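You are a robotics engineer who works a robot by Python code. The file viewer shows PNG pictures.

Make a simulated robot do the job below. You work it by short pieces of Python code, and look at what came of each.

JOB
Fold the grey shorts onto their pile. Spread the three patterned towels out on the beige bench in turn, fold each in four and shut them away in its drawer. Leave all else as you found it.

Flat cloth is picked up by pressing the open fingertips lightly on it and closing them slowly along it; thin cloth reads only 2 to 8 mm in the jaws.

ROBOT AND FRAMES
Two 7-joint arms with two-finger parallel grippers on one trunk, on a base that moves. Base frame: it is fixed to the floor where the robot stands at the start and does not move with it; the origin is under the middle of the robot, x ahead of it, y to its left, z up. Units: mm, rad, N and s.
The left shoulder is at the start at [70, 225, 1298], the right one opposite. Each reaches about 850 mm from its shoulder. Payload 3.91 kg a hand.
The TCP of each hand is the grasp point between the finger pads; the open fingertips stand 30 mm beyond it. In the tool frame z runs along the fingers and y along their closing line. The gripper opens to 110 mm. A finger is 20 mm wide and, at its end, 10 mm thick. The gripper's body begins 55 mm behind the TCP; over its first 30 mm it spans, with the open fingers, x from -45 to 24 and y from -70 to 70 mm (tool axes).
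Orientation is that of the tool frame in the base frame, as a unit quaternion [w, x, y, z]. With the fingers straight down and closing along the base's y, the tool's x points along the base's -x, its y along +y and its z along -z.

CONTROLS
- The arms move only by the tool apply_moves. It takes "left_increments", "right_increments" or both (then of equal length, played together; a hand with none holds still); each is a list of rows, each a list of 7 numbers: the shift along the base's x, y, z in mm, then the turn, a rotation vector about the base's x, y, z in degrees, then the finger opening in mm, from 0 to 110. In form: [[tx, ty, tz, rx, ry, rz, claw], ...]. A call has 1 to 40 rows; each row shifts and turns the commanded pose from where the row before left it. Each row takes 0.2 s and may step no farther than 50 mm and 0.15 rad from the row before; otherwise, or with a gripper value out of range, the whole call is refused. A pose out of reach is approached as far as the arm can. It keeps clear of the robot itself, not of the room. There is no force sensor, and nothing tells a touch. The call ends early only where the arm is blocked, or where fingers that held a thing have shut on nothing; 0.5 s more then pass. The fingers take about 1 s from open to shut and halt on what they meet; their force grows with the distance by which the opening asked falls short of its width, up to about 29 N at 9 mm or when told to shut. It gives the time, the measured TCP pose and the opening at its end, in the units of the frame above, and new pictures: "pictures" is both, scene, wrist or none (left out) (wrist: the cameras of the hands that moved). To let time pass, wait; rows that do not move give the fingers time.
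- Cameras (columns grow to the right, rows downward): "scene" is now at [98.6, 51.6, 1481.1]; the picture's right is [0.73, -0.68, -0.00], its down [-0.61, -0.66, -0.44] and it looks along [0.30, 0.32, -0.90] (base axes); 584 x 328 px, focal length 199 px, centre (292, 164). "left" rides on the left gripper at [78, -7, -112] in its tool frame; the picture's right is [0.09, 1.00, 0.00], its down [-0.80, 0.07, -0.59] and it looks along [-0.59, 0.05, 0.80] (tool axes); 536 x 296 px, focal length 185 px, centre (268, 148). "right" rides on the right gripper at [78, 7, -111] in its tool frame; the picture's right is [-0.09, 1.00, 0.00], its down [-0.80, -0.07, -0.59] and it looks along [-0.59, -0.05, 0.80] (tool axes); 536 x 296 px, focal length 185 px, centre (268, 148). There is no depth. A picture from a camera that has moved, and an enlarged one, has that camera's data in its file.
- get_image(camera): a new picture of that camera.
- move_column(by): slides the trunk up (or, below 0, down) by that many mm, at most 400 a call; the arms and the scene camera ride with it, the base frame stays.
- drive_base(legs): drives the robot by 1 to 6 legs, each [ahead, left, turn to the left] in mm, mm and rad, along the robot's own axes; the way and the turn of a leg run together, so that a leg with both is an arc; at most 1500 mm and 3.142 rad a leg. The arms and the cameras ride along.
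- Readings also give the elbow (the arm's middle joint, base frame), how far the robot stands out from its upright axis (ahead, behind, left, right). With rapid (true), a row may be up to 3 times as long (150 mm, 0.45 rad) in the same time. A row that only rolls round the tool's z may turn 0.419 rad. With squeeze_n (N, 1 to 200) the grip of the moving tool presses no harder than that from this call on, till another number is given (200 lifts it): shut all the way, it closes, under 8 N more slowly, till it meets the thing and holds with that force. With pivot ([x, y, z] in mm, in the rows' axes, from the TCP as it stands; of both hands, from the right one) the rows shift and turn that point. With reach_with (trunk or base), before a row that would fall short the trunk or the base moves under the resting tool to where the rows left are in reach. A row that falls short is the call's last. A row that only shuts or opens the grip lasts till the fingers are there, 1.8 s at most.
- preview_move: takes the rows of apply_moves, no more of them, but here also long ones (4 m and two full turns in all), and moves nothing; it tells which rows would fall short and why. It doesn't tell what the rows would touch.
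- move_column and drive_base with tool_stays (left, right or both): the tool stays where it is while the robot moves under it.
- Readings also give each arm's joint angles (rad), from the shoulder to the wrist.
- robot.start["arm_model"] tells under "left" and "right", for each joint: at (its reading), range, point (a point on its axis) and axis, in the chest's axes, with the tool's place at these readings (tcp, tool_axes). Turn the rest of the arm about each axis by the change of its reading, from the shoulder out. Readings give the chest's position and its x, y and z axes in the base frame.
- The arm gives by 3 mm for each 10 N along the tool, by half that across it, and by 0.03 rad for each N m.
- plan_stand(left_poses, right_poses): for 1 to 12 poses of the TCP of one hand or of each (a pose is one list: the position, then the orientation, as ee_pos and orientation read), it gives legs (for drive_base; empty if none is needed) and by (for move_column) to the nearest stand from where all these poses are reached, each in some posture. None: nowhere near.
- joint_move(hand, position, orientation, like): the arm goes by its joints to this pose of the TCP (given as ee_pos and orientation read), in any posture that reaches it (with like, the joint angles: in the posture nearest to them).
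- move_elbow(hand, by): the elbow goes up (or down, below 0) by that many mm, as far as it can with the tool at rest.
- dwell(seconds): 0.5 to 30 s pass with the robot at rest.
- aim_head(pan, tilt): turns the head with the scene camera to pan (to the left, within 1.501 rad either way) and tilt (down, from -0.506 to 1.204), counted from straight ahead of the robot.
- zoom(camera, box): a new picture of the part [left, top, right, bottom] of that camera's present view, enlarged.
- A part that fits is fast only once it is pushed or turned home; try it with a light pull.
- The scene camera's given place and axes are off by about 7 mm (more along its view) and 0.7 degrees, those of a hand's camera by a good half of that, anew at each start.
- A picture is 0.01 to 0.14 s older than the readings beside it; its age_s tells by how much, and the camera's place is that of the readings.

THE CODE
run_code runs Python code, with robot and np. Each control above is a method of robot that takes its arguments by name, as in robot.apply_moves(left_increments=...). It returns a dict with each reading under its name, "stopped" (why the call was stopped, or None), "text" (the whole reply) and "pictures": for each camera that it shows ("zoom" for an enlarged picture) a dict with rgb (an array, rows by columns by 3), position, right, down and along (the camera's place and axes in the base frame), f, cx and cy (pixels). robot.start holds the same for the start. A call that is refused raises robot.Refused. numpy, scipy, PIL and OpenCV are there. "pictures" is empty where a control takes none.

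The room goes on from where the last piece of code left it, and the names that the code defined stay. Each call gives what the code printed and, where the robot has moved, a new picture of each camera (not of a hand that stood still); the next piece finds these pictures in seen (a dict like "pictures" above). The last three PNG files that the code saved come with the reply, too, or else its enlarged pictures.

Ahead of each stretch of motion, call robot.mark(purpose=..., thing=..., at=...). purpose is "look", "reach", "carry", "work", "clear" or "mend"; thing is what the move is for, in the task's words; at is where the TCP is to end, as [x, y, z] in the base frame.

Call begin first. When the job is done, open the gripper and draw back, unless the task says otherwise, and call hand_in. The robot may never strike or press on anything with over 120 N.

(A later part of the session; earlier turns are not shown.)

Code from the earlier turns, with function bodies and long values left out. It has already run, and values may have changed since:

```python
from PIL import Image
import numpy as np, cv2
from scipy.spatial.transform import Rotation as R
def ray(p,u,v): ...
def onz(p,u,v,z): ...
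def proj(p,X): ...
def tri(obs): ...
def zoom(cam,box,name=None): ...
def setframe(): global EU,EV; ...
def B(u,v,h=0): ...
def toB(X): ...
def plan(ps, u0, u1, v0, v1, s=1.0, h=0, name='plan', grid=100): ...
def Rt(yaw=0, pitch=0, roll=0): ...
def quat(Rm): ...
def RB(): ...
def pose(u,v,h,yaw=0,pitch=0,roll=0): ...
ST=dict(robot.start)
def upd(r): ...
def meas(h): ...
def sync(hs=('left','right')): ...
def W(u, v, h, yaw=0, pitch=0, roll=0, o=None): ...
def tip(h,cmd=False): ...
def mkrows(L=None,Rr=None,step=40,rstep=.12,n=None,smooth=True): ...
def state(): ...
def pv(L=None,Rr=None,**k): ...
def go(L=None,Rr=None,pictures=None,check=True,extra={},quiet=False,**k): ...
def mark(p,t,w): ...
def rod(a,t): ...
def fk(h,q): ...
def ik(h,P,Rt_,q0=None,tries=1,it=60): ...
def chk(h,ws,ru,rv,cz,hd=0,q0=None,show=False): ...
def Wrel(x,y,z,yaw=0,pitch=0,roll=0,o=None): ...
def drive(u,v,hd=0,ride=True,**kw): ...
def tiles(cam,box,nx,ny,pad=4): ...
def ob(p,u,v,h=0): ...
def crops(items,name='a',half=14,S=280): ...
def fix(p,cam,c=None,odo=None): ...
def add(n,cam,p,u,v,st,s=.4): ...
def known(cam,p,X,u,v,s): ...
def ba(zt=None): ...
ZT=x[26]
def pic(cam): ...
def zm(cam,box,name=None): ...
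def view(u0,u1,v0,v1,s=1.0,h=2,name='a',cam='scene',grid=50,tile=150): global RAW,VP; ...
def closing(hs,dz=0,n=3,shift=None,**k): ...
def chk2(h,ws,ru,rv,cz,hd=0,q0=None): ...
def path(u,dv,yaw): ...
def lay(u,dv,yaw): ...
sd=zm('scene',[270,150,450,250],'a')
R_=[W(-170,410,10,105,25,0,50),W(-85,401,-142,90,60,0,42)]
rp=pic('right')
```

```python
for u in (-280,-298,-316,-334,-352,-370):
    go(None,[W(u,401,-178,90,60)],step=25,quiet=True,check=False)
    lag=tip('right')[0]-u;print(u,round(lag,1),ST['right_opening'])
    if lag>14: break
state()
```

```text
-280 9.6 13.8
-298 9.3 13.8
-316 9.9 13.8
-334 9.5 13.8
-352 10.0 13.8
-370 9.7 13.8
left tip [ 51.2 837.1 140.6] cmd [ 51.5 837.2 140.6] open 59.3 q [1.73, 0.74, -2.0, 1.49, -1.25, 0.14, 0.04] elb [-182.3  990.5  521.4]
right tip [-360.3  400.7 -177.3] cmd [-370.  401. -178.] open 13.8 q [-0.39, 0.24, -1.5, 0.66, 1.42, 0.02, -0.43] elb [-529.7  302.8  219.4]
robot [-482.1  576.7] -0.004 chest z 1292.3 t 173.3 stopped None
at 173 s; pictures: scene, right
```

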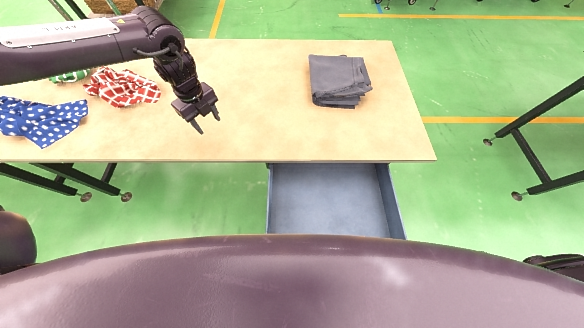

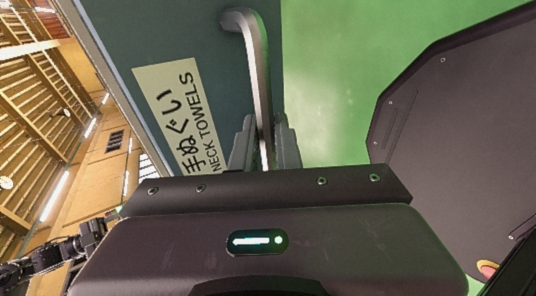

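```python
mark('clear','drawer',W(-150,260,160,60,10))
R_=[W(-361,401,-177.5,90,60,0,40),W(-402,398,-152,90,58,0,45),W(-385,310,-50,85,35,0,50),W(-260,240,90,70,15,0,60),W(-150,250,160,60,10,0,60)]
t=pv(None,R_,n=[2,None,None,None,None])
if 'fall short' not in t: go(None,R_,n=[2,None,None,None,None])
```

```text
18 rows: right hand would fall short: row 14, 15 (row 14: joint 2, 4 at its end (1 is at the shoulder); short by 12.0 mm and 0.017 rad; another posture of the arm reaches the last pose; with reach_with the robot looks for a place from which the rows are in reach)
at 173 s; pictures: scene
```

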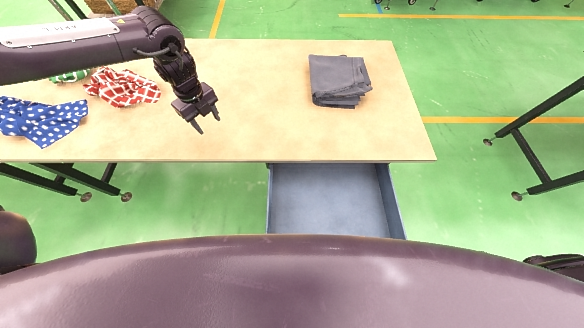

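```python
R_=[W(-361,401,-177.5,90,60,0,40),W(-402,398,-152,90,58,0,45),W(-380,340,-40,85,35,0,50),W(-220,280,60,70,20,0,60),W(-90,260,160,60,15,0,60)]
t=pv(None,R_,n=[2,None,None,None,None])
if 'fall short' not in t: go(None,R_,n=[2,None,None,None,None])
```

```text
19 rows: every row is in reach
left tip [ 50.9 836.2 140.7] cmd [ 51.5 837.2 140.6] open 59.3 q [1.72, 0.74, -2.0, 1.49, -1.24, 0.14, 0.04] elb [-182.1  991.5  522.4]
right tip [-89.5 259.4 160.5] cmd [-90. 260. 160.] open 58.3 q [0.33, 1.33, -0.4, 2.23, -1.45, -0.4, 1.21] elb [-377.5   63.1  425.4]
robot [-482.1  576.7] -0.004 chest z 1293.3 t 177.7 stopped None
at 178 s; pictures: scene, right
```

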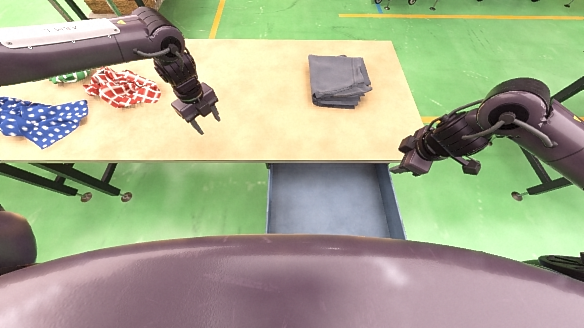

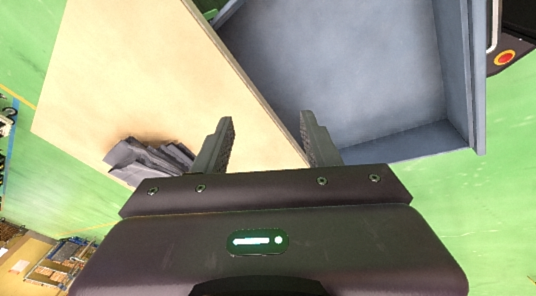

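```python
sD=zm('scene',[255,150,415,240],'a');rD=zm('right',[300,0,536,175],'b');rD2=zm('right',[170,0,330,90],'c')
```

```text
at 178 s; pictures: a.png, b.png, c.png
```

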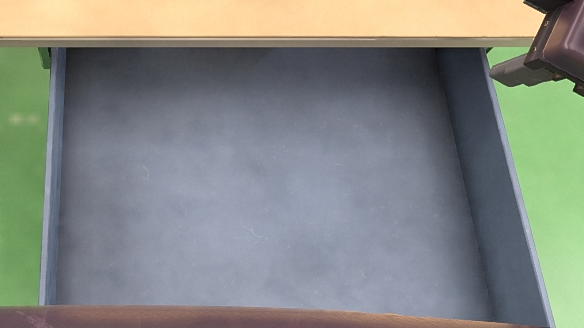

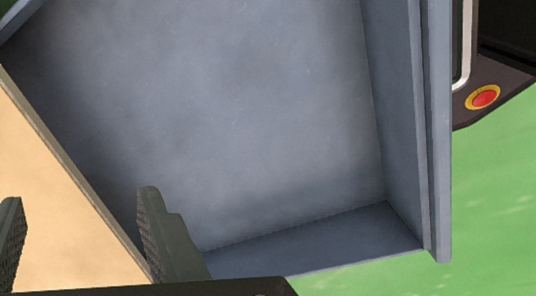

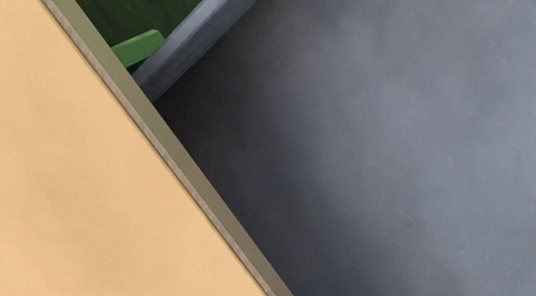

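```python
for hh in(-100,-110,-220,-235,-250,-265):
    f=lambda p,u,v:toB(onz(p,u,v,ZT+hh))[:2]
    if hh<-150: print(hh,'floor left scene',f(sD,57,295),'wrist',f(rD,386,200),f(rD,210,251),'| right scene',f(sD,437,55),f(sD,490,305),'wrist',f(rD2,160,97))
    else: print(hh,'top left scene',f(sD,47,295),'wrist',f(rD,424,249),f(rD,290,278),'| right scene',f(sD,481,50),f(sD,545,320),'wrist',f(rD2,140,92))
```

```text
-100 top left scene [-247.1  654.8] wrist [-309.9  662.4] [-152.5  663.6] | right scene [ 34.2 145.4] [-273.4  148.7] wrist [ 41.2 152.6]
-110 top left scene [-245.6  655.9] wrist [-313.5  674.5] [-152.   675.7] | right scene [ 39.3 139.9] [-272.3  143.3] wrist [ 46.8 151.5]
-220 floor left scene [-229.5  655.8] wrist [-312.   669.3] [-29.8 670.3] | right scene [ 87.6 142.4] [-242.9  144. ] wrist [ 96.1 151.3]
-235 floor left scene [-227.3  657.2] wrist [-316.1  683.3] [-25.6 684.4] | right scene [ 95.1 135.2] [-241.   136.9] wrist [104.  150.1]
-250 floor left scene [-225.1  658.6] wrist [-320.2  697.4] [-21.3 698.5] | right scene [102.6 128. ] [-239.   129.7] wrist [112.  148.8]
-265 floor left scene [-222.9  660. ] wrist [-324.3  711.4] [-17.1 712.6] | right scene [110.2 120.8] [-237.   122.5] wrist [119.9 147.5]
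at 178 s; pictures: none, as the robot has not moved
```

```python
robot.mark(purpose='reach',thing='red checked towel',at=[float(a) for a in B(280,1170,160)])
go([Wrel(400,400,1000,-90,10,0,50)],None)
drive(-215,1330)
view(0,760,1080,1930,s=1.5,h=25,tile=110);
```

```text
left tip [-76.  974.1 172.4] cmd [-75.2 974.9 171.8] open 51.7 q [1.81, 1.54, -1.92, 2.04, -1.31, -0.13, 0.48] elb [-383.6 1101.6  494.4]
right tip [-89.9 259.9 160.7] cmd [-90. 260. 160.] open 58.3 q [0.33, 1.32, -0.41, 2.22, -1.45, -0.4, 1.2] elb [-376.3   63.9  423.4]
robot [-482.2  576.7] -0.004 chest z 1293.0 t 179.6 stopped None
left tip [ 208.4 1729.2  172.6] cmd [ 208.4 1729.2  172.6] open 51.7 q [1.81, 1.54, -1.92, 2.03, -1.31, -0.13, 0.48] elb [ -97.1 1861.5  494.4]
right tip [ 185.3 1015.   160.2] cmd [ 185.3 1015.   160.2] open 58.3 q [0.33, 1.32, -0.41, 2.22, -1.45, -0.4, 1.21] elb [-104.1  823.2  424.4]
robot [-207.9 1337.8] -0.019 chest z 1293.0 t 184.2 stopped None
at 184 s; pictures: scene, right, left, a.png
```

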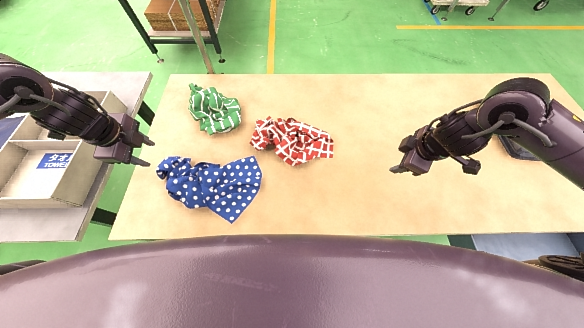

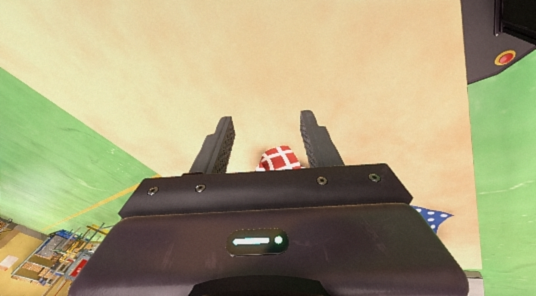

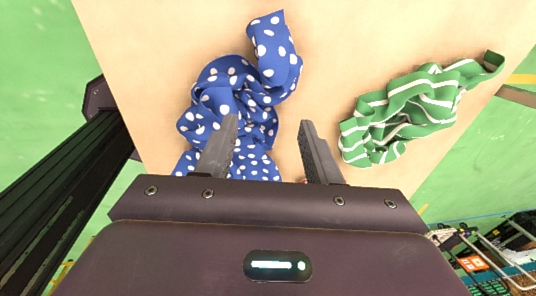

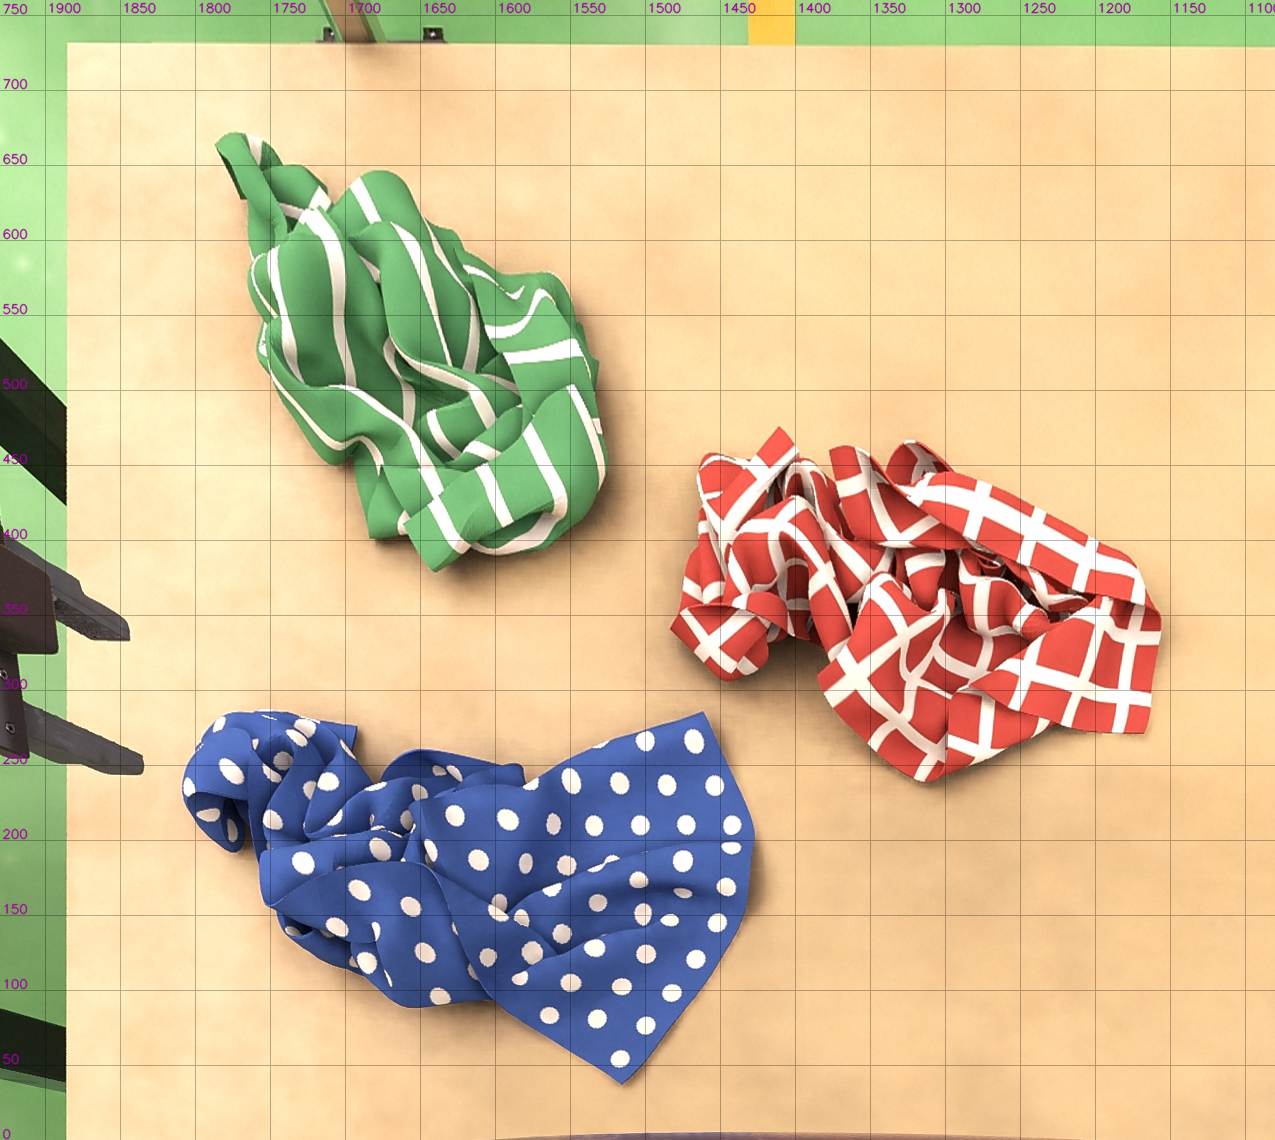

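```python
def big(cam,box,name,k=2):
    # 2x2 tiles of the box, joined to one large sharp picture
    l,t,r_,b=box;base=pic(cam);sc_=1200/(r_-l);Wd,Hd=1200,int((b-t)*sc_)
    out=np.zeros((Hd,Wd,3),np.uint8);W_,H_=base['rgb'].shape[1],base['rgb'].shape[0]
    w=max(W_/6,(r_-l)/k+4);h_=w*H_/W_
    xs=np.linspace(l-1,max(l-1,r_+1-w),int(np.ceil((r_-l+2)/(w-3))));ys=np.linspace(t-1,max(t-1,b+1-h_),int(np.ceil((b-t+2)/(h_-3))))
    gx,gy=np.meshgrid(l+(np.arange(Wd)+.5)/sc_,t+(np.arange(Hd)+.5)/sc_)
    for x0 in xs:
        for y0 in ys:
            x0=min(max(x0,0),W_-w);y0=min(max(y0,0),H_-h_)
            q=zm(cam,[float(x0),float(y0),float(x0+w),float(y0+h_)]);kk=q['f']/base['f']
            mx=(q['cx']+(gx-base['cx'])*kk-.5).astype(np.float32);my=(q['cy']+(gy-base['cy'])*kk-.5).astype(np.float32)
            ok=(mx>=0)&(my>=0)&(mx<q['rgb'].shape[1]-1)&(my<q['rgb'].shape[0]-1)
            out[ok]=cv2.remap(np.ascontiguousarray(q['rgb']),mx,my,cv2.INTER_CUBIC)[ok]
    p=dict(base);p.update(rgb=out,f=base['f']*sc_,cx=(base['cx']-l)*sc_,cy=(base['cy']-t)*sc_)
    Image.fromarray(out).save(name+'.png');return p
br=big('scene',[243,110,340,172],'a');bb=big('scene',[150,148,270,228],'b');bg=big('scene',[178,76,252,140],'c')
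```

```text
at 184 s; pictures: a.png, b.png, c.png
```

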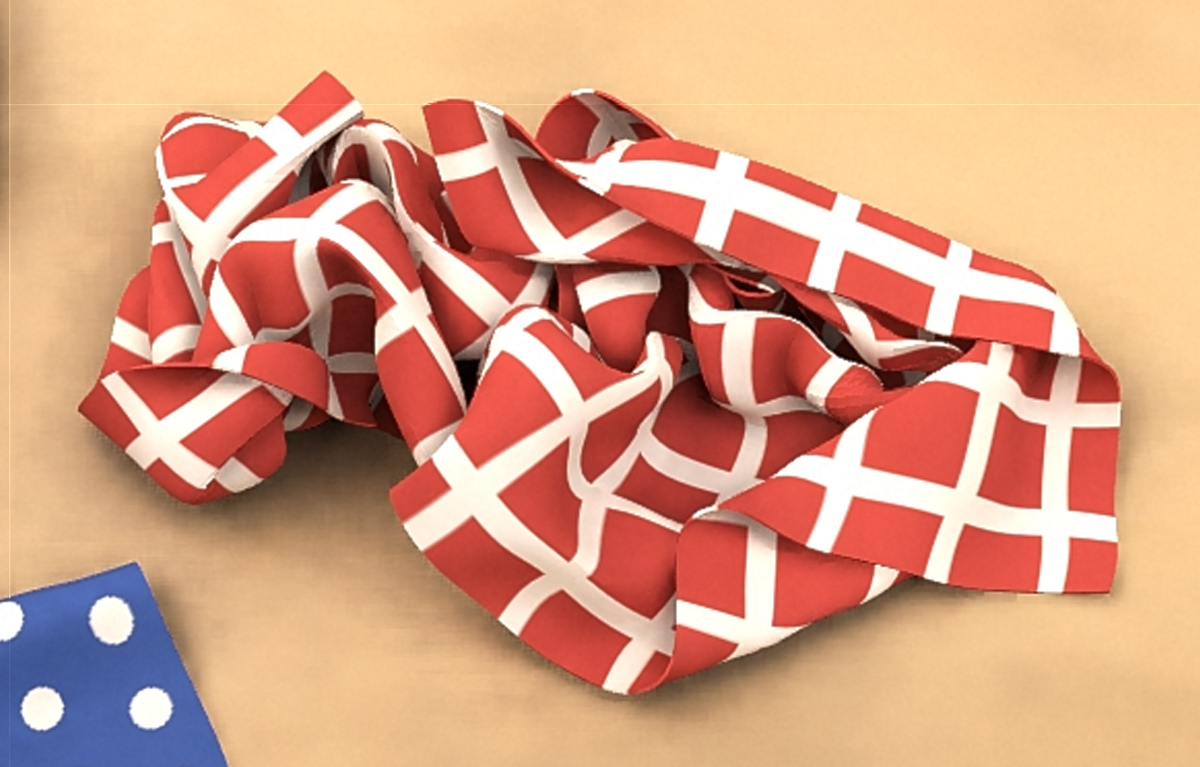

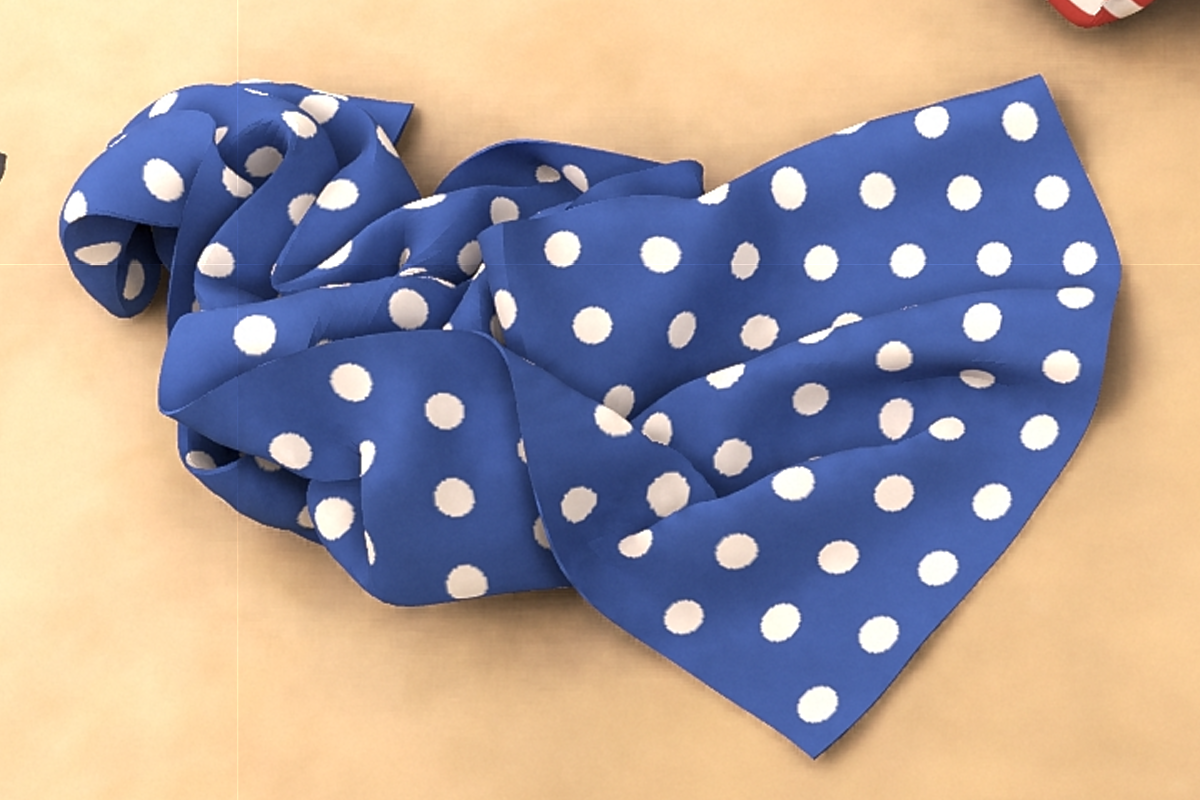

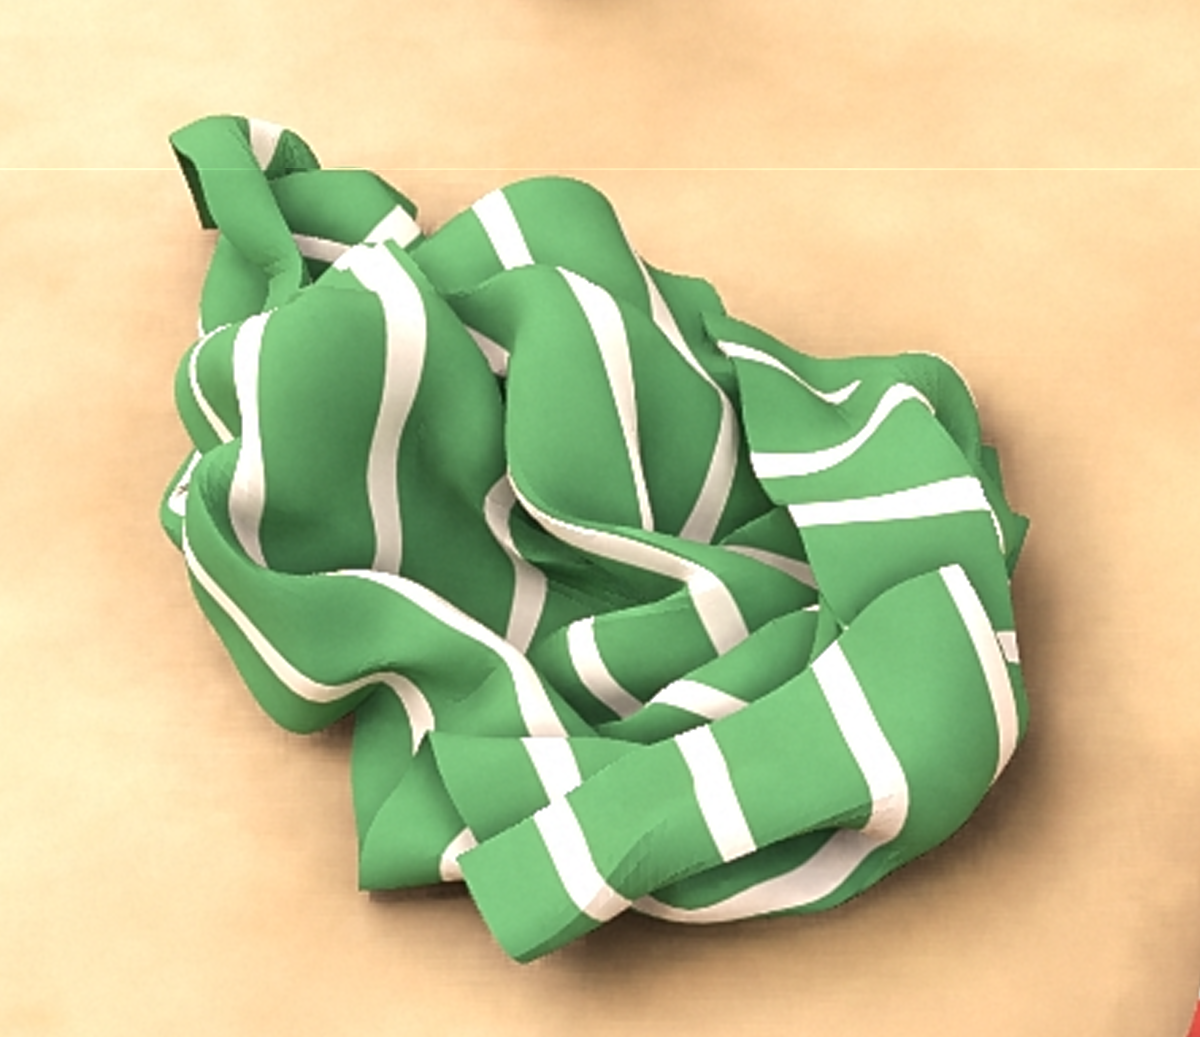

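```python
for hh in(5,25,45,65): print(hh,'A',toB(onz(br,1110,593,ZT+hh)),'B',toB(onz(br,392,488,ZT+hh)))
wl=W(310,1395,110,-147,0,0,50);wr=W(282,1182,50,82,0,0,44)
mark('reach','red checked towel',wr)
go([W(280,1540,160,-120,5,0,50),wl],[W(240,1120,120,72,6,0,48),wr])
lb=big('left',[130,10,400,190],'a');rb=big('right',[150,20,400,180],'b')
```

```text
5 A [ 281.9 1161.9    5. ] B [ 322.9 1386.     5. ]
25 A [ 271. 1167.   25.] B [ 310.7 1384.4   25. ]
45 A [ 260.1 1172.    45. ] B [ 298.6 1382.7   45. ]
65 A [ 249.1 1177.1   65. ] B [ 286.5 1381.1   65. ]
left tip [ 310.1 1396.4  109.6] cmd [ 310. 1395.  110.] open 51.7 q [1.63, 0.29, -1.96, 1.41, -1.21, 0.12, 0.16] elb [ 162.  1624.   504.4]
right tip [ 282.1 1183.4   49.8] cmd [ 282. 1182.   50.] open 45.4 q [1.39, 0.55, -1.79, 1.5, -1.24, -0.13, 1.05] elb [116.  967.5 441.4]
robot [-207.7 1338. ] -0.019 chest z 1292.7 t 187.6 stopped None
at 188 s; pictures: scene, right, left, a.png, b.png
```

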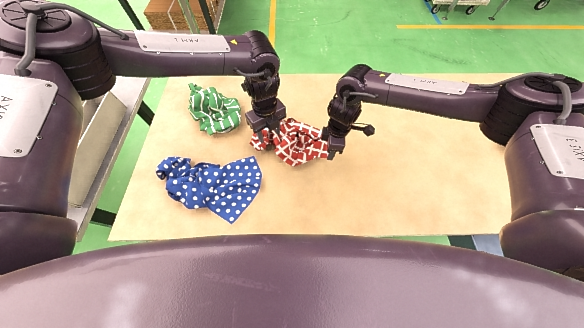

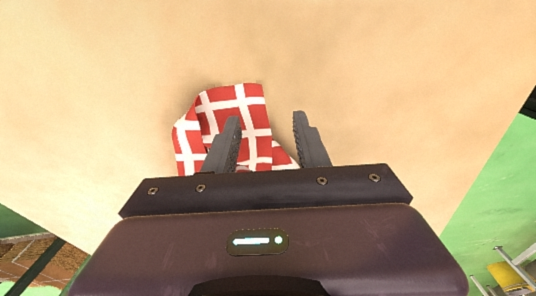

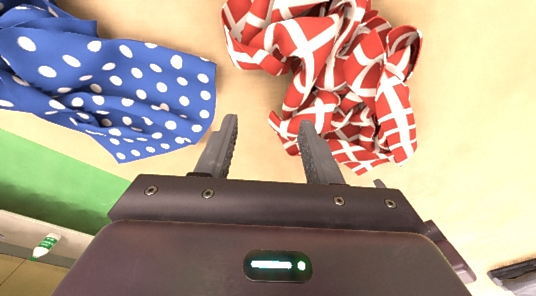

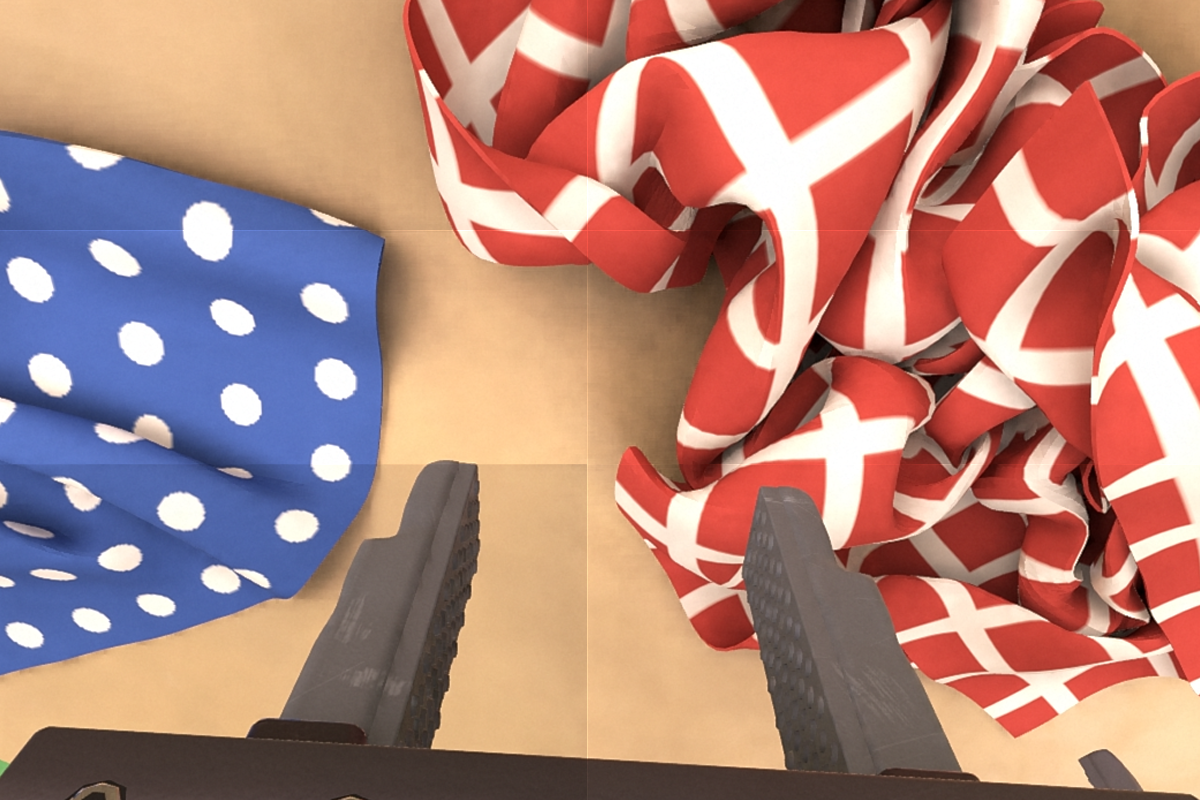

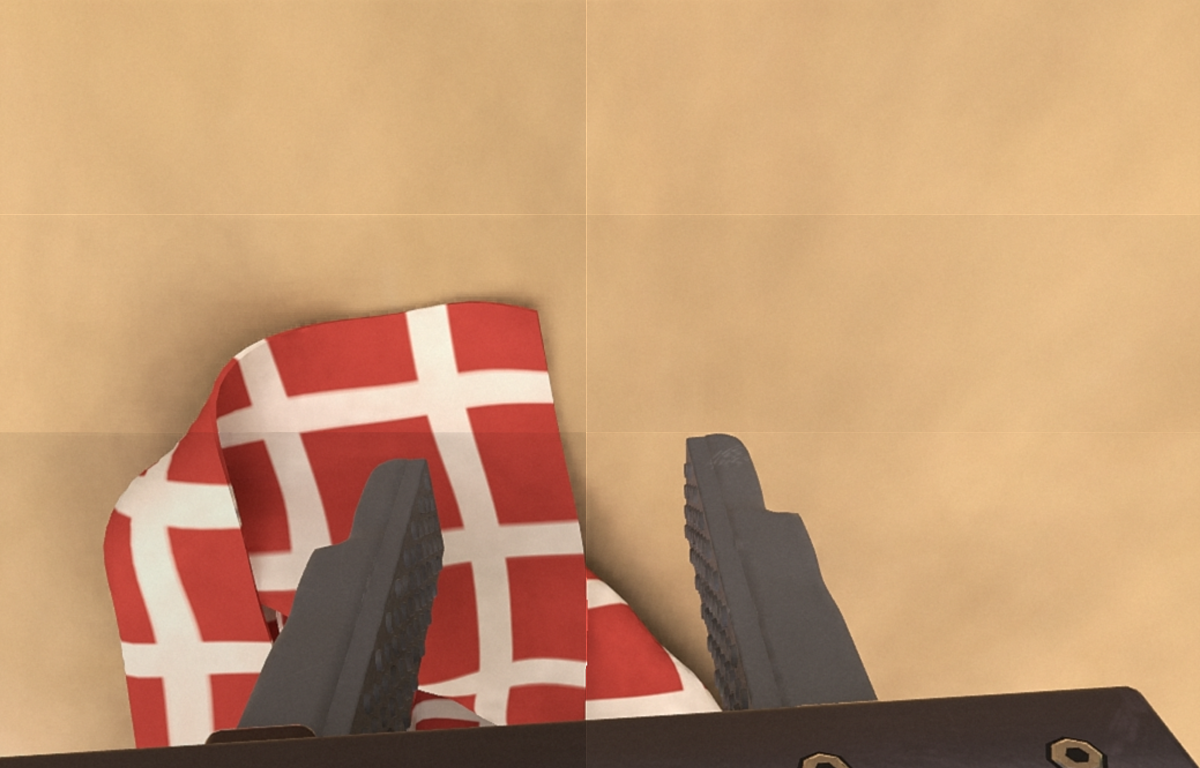

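```python
def T3(*obs):
    X,e=tri(obs);return np.round(toB(X)),np.round(e,1)
print('A',T3((br,1110,593),(rb,538,311)),T3((br,1110,593),(lb,1018,737)))
print('A cross',T3((br,1053,524),(rb,441,393)),'next',T3((br,958,508),(rb,474,544)))
print('B',T3((br,392,488),(lb,633,446)),'edge1',T3((br,415,540),(lb,618,495)),'edge2',T3((br,510,626),(lb,688,608)))
print('cross',T3((br,472,490),(lb,690,535)),'cross2',T3((br,575,410),(lb,840,432)))
print('C?',T3((br,425,103),(lb,1090,83)))
```

```text
A (array([ 281., 1162.,    6.]), array([0.1, 0.1])) (array([ 283., 1161.,    3.]), array([0.3, 0.3]))
A cross (array([ 308., 1177.,    3.]), array([0.3, 0.3])) next (array([ 308., 1209.,   15.]), array([0.7, 0.7]))
B (array([ 301., 1383.,   41.]), array([0.3, 0.3])) edge1 (array([ 285., 1376.,   38.]), array([0.4, 0.4])) edge2 (array([ 262., 1340.,   35.]), array([9.1, 9.1]))
cross (array([ 294., 1358.,   53.]), array([1., 1.])) cross2 (array([ 337., 1330.,   25.]), array([2.7, 2.7]))
C? (array([ 417., 1373.,   78.]), array([0.3, 0.3]))
at 188 s; pictures: none, as the robot has not moved
```

```python
def W2(u,v,h,yaw,tdir=0,tilt=0,o=None):
    d=np.radians(tdir);Rm=RB()@R.from_rotvec(np.radians(tilt)*np.array([np.sin(d),-np.cos(d),0])).as_matrix()@Rt(yaw)
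    return (B(u,v,h)-30*Rm[:,2],Rm,o)
go([W2(280,1384,80,-145,-55,35,60),W2(297,1359,36,-145,-55,35,60)],[W2(290,1179,14,84,0,3,42),W2(290,1179,0.5,84,0,3,42)],step=[25,12])
lb=big('left',[170,40,370,170],'a');rb=big('right',[170,40,370,170],'b')
```

```text
left tip [ 296.3 1360.8   35.3] cmd [ 297. 1359.   36.] open 59.7 q [1.32, 0.67, -2.0, 1.72, -0.38, -0.26, -0.1] elb [ 108.1 1730.5  425.4]
right tip [ 289.8 1180.9    2.7] cmd [ 290.  1179.     0.5] open 42.5 q [1.31, 0.52, -1.84, 1.41, -1.11, -0.2, 0.96] elb [114.2 974.9 418.4]
robot [-207.8 1338. ] -0.019 chest z 1292.8 t 190.3 stopped None
at 190 s; pictures: scene, right, left, a.png, b.png
```

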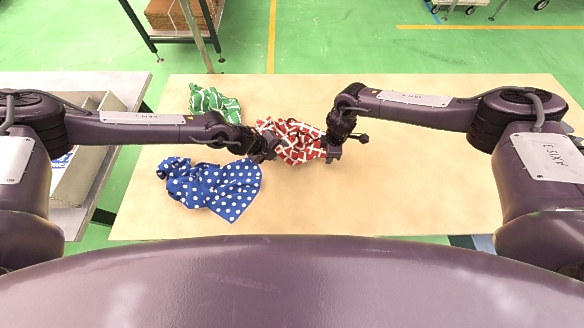

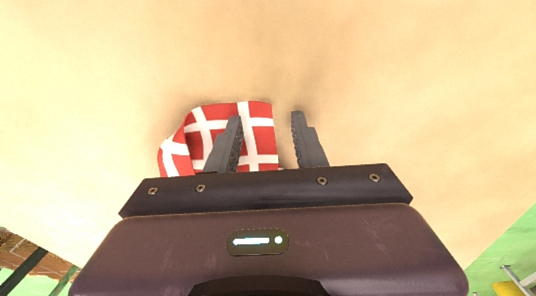

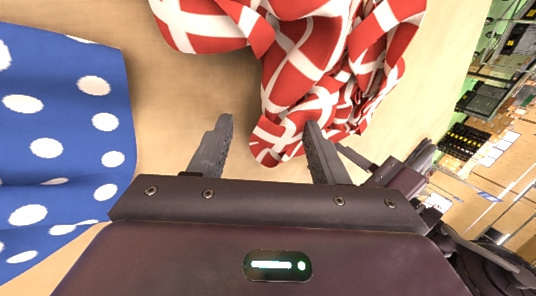

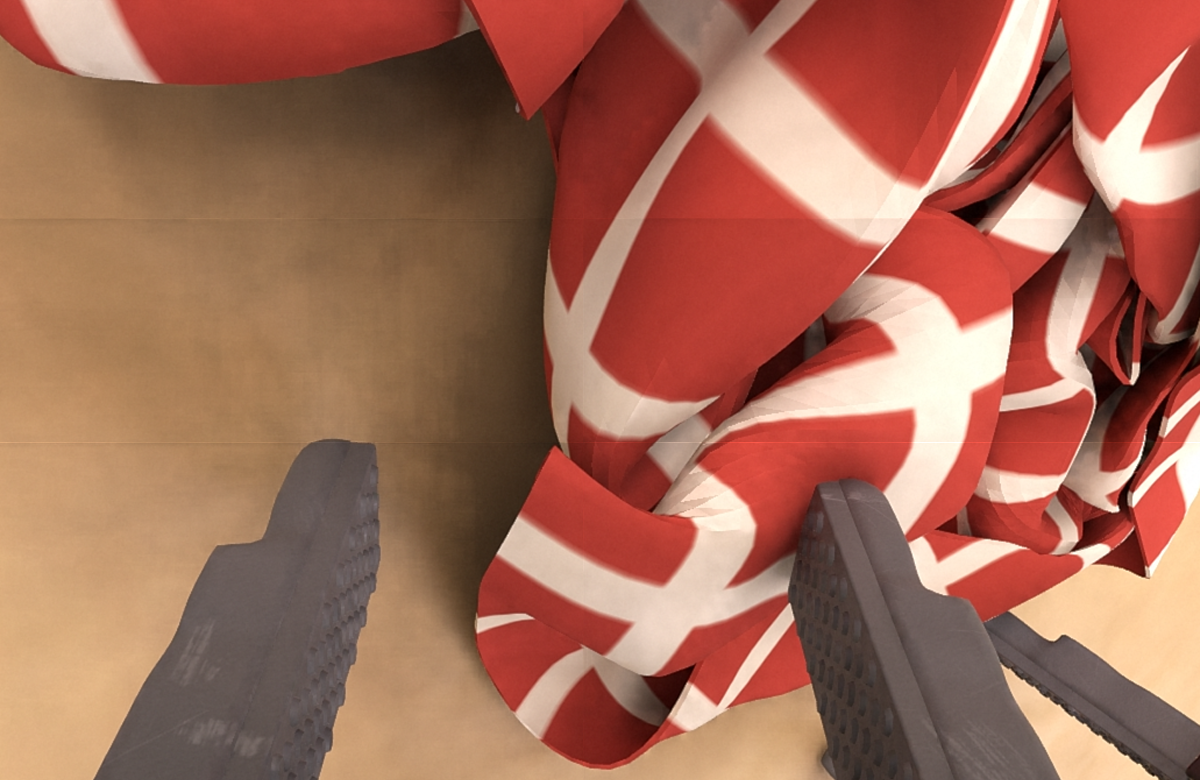

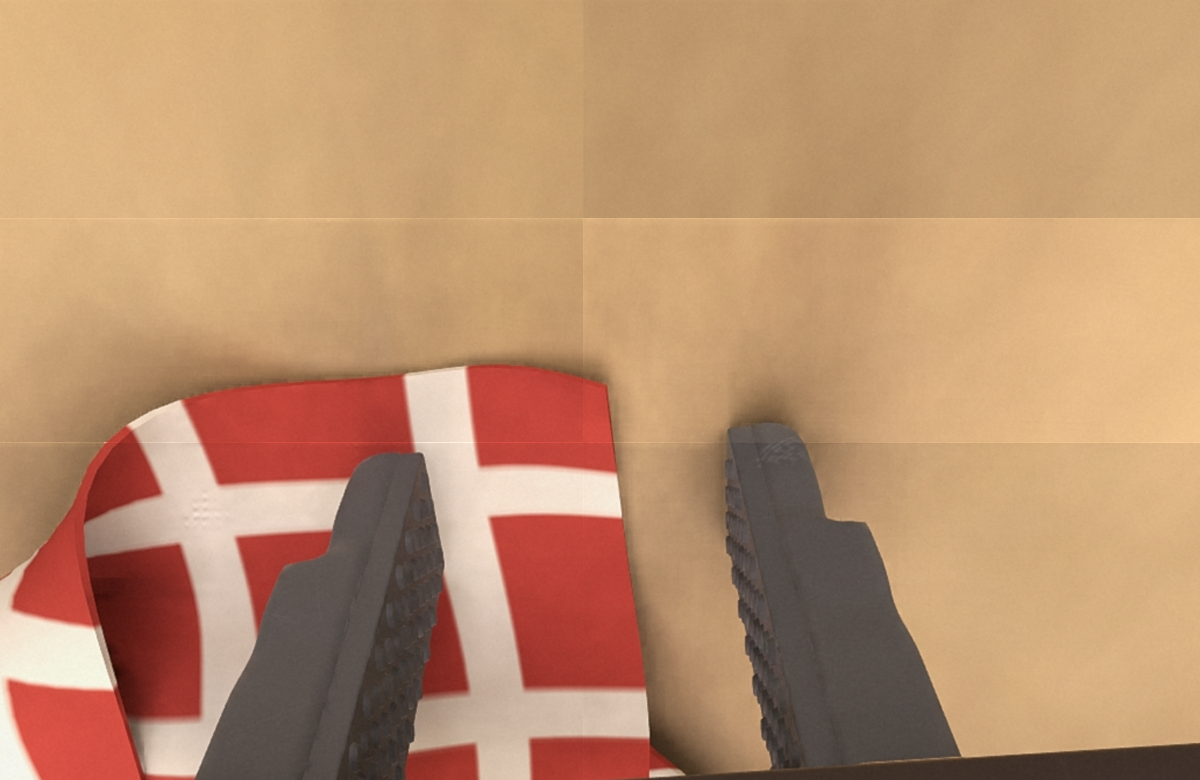

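```python
closing(['left','right'],n=4,shift={'left':np.zeros(3),'right':4*EU})
zm('left',[200,70,340,160],'a');zm('right',[200,70,340,160],'b');
```

```text
left tip [ 297.  1360.6   35.7] cmd [ 297. 1359.   36.] open 3.6 q [1.32, 0.67, -2.0, 1.72, -0.38, -0.27, -0.11] elb [ 107.  1730.7  425.4]
right tip [ 293.6 1180.7    2.7] cmd [ 294.  1179.     0.5] open 3.6 q [1.31, 0.52, -1.84, 1.4, -1.11, -0.2, 0.95] elb [115.4 975.7 418.4]
robot [-207.7 1338. ] -0.019 chest z 1292.7 t 191.9 stopped None
at 192 s; pictures: scene, right, left, a.png, b.png
```

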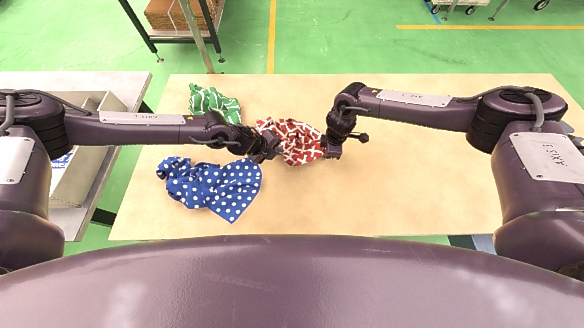

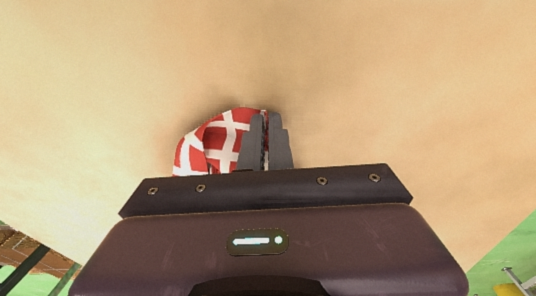

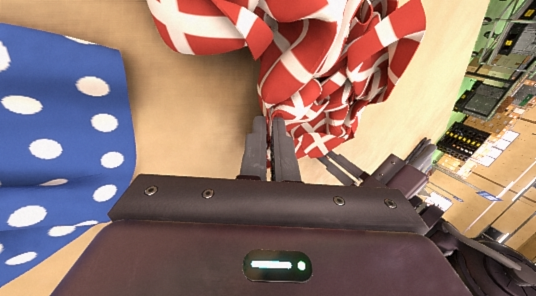

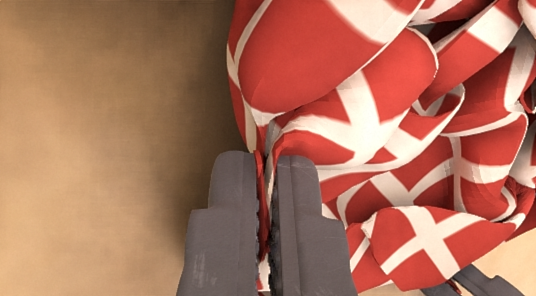

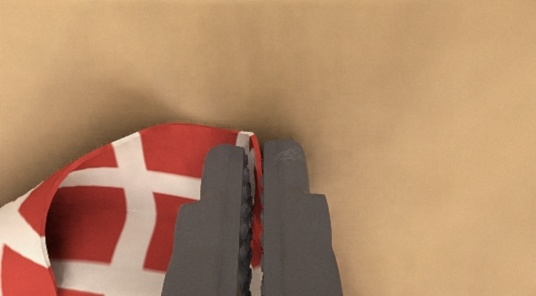

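```python
mark('work','red checked towel',W(380,1290,600,90,60))
L_=[W(300,1385,130,-115,20),W(340,1405,300,-90,35),W(390,1410,480,-90,55)];R_=[W(295,1172,110,88,15),W(340,1160,300,90,35),W(390,1160,480,90,55)]
t=pv(L_,R_)
if 'fall short' not in t:
    go(L_,R_);r=upd(robot.aim_head(pan=0,tilt=0.85))
```

```text
16 rows: every row is in reach
left tip [ 389.8 1410.6  479.5] cmd [ 390. 1410.  480.] open 3.2 q [2.37, 0.5, -1.89, 1.93, -1.26, -0.27, 1.43] elb [  63.8 1685.2  686.4]
right tip [ 389.7 1161.   479.7] cmd [ 390. 1160.  480.] open 3.1 q [2.19, 0.84, -1.69, 2.0, -1.3, -0.35, 1.11] elb [ 30.6 899.8 617.4]
robot [-207.7 1338. ] -0.019 chest z 1293.0 t 196.3 stopped None
at 198 s; pictures: scene, right, left
```

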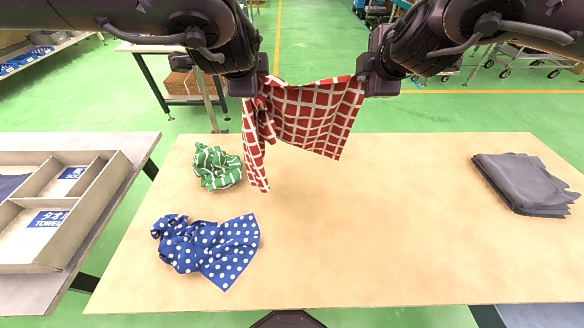

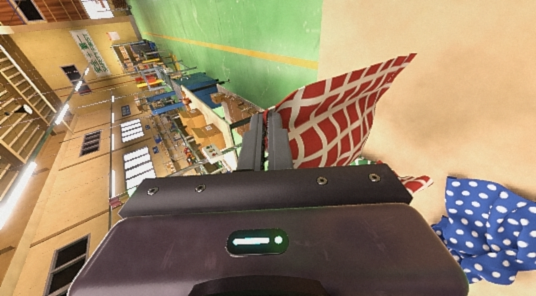

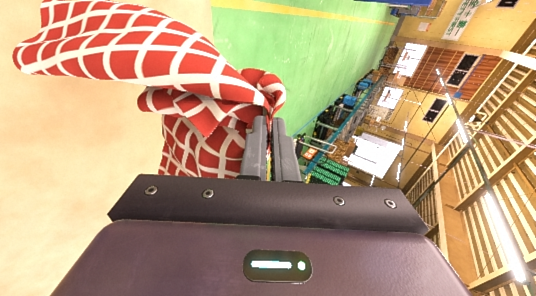

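```python
bs=big('scene',[225,62,385,200],'a');lb=big('left',[0,0,320,190],'b');rb=big('right',[240,40,450,205],'c')
```

```text
at 201 s; pictures: a.png, b.png, c.png
```

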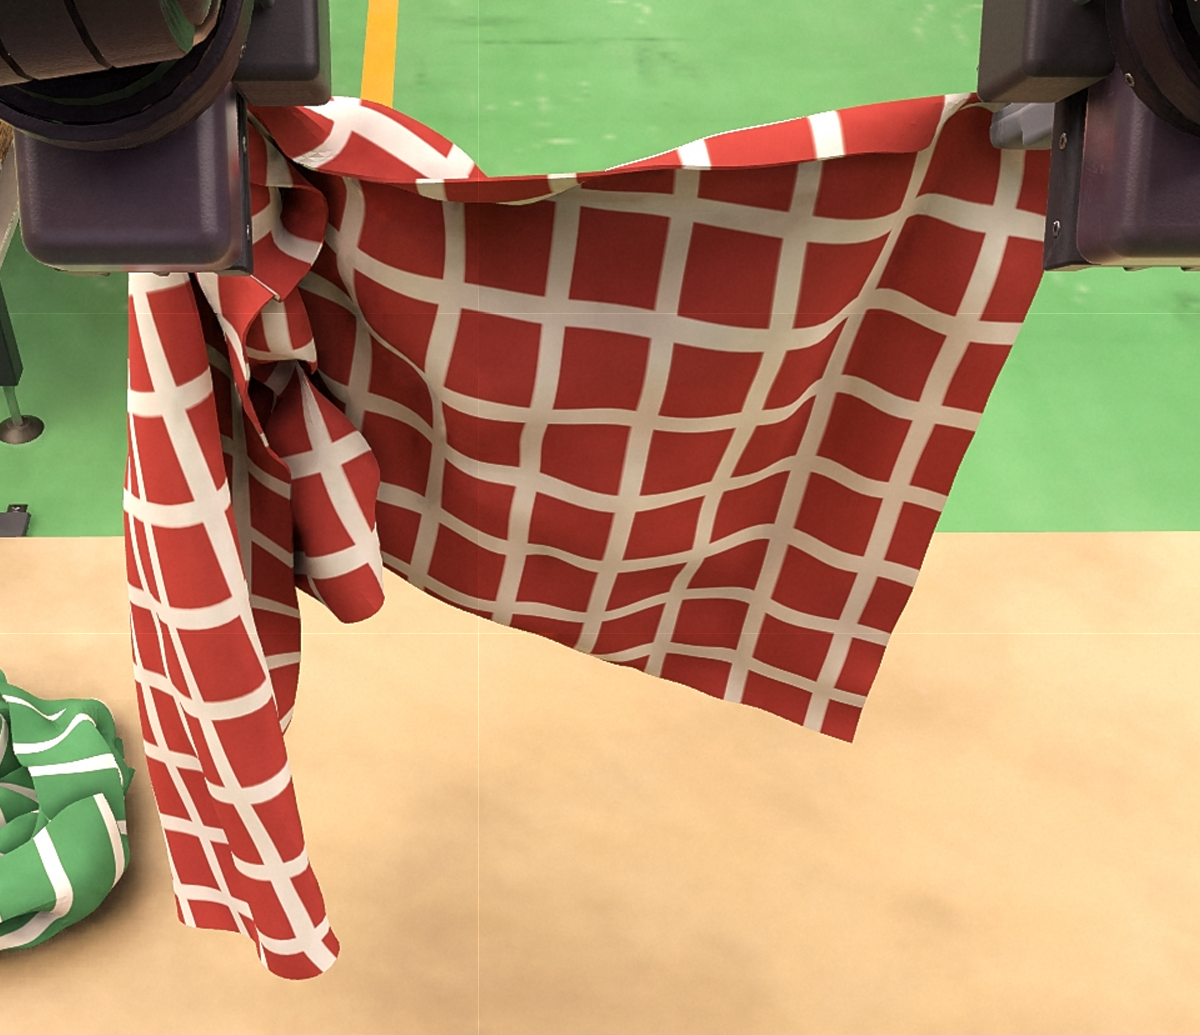

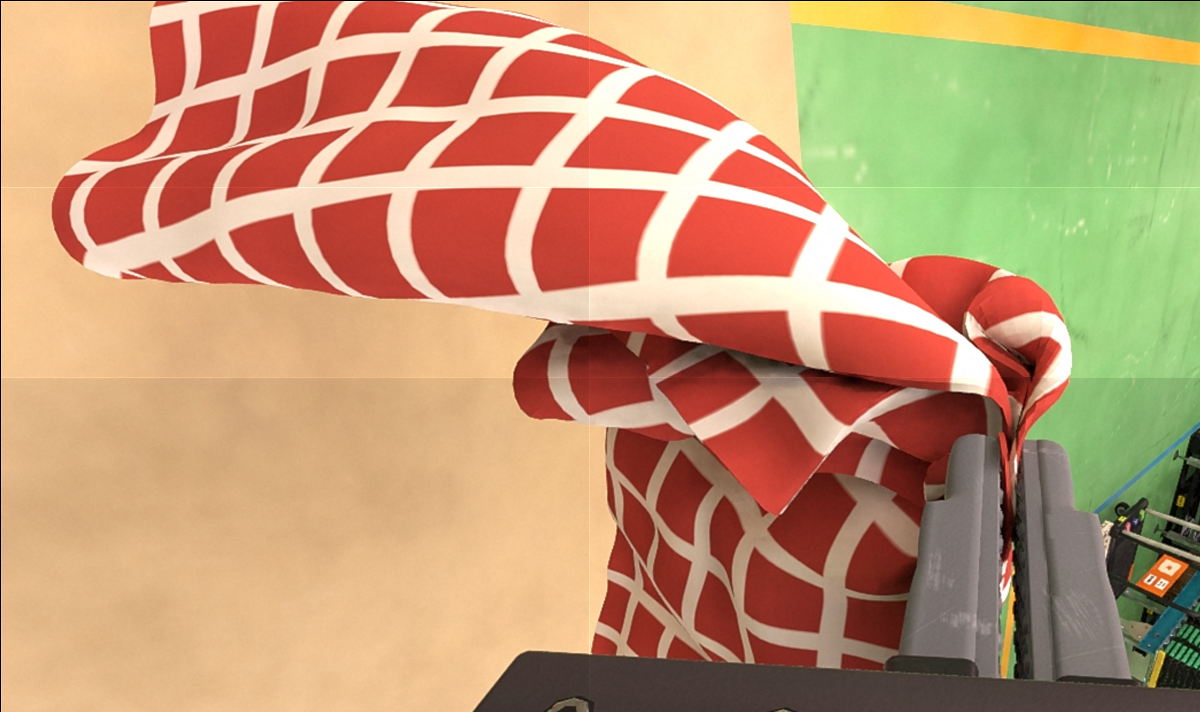

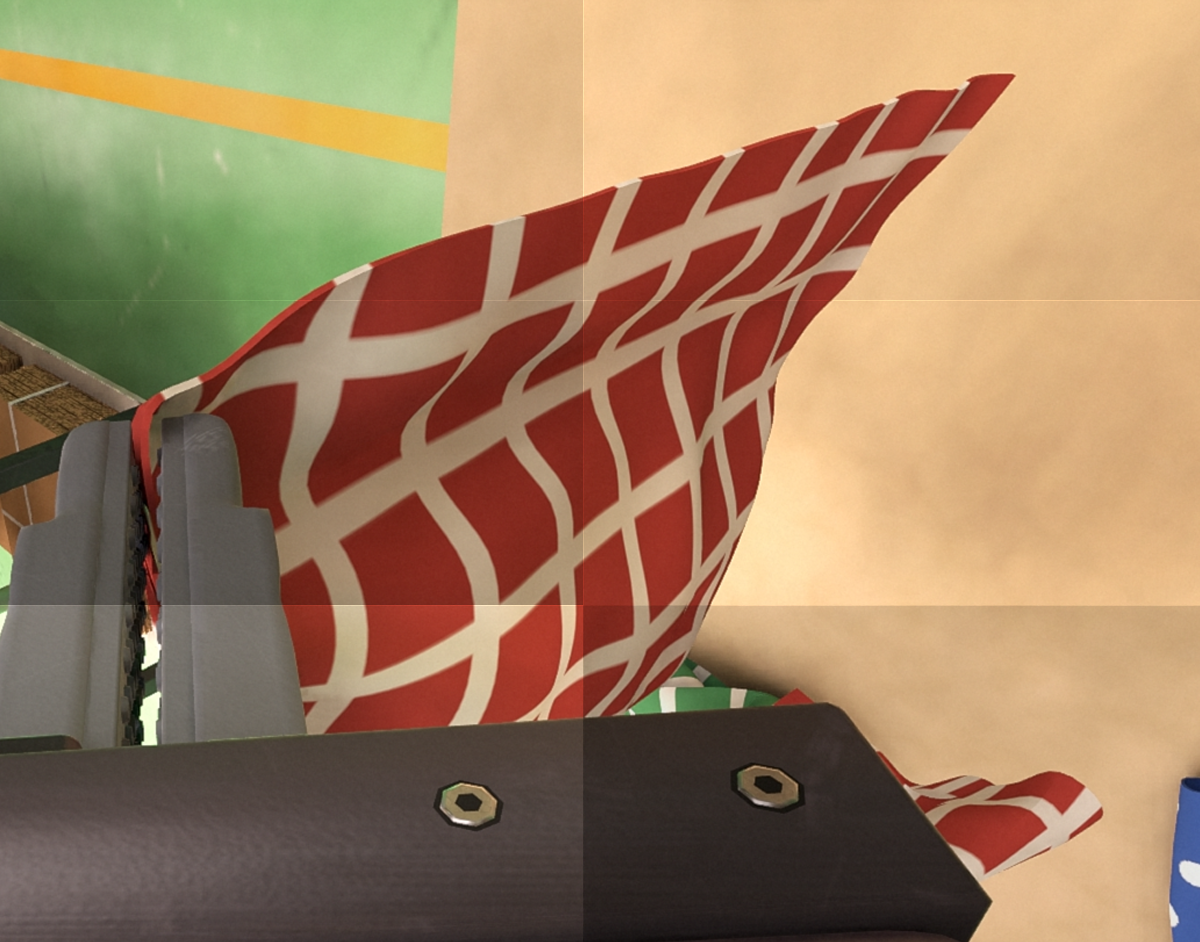

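```python
go([W(390,1440,480,-90,55)],[W(390,1140,480,90,55)],step=15)
bs=big('scene',[205,55,395,205],'a');lb=big('left',[0,0,320,190],'b')
```

```text
left tip [ 389.5 1439.3  479. ] cmd [ 390. 1440.  480.] open 3.2 q [2.38, 0.6, -1.9, 1.98, -1.24, -0.28, 1.37] elb [  53.3 1713.4  676.4]
right tip [ 389.  1143.   479.2] cmd [ 390. 1140.  480.] open 2.7 q [2.19, 0.91, -1.68, 2.01, -1.28, -0.34, 1.05] elb [ 19.2 886.5 608.4]
robot [-207.7 1338. ] -0.019 chest z 1293.0 t 202.1 stopped None
at 206 s; pictures: scene, right, left, a.png, b.png
```

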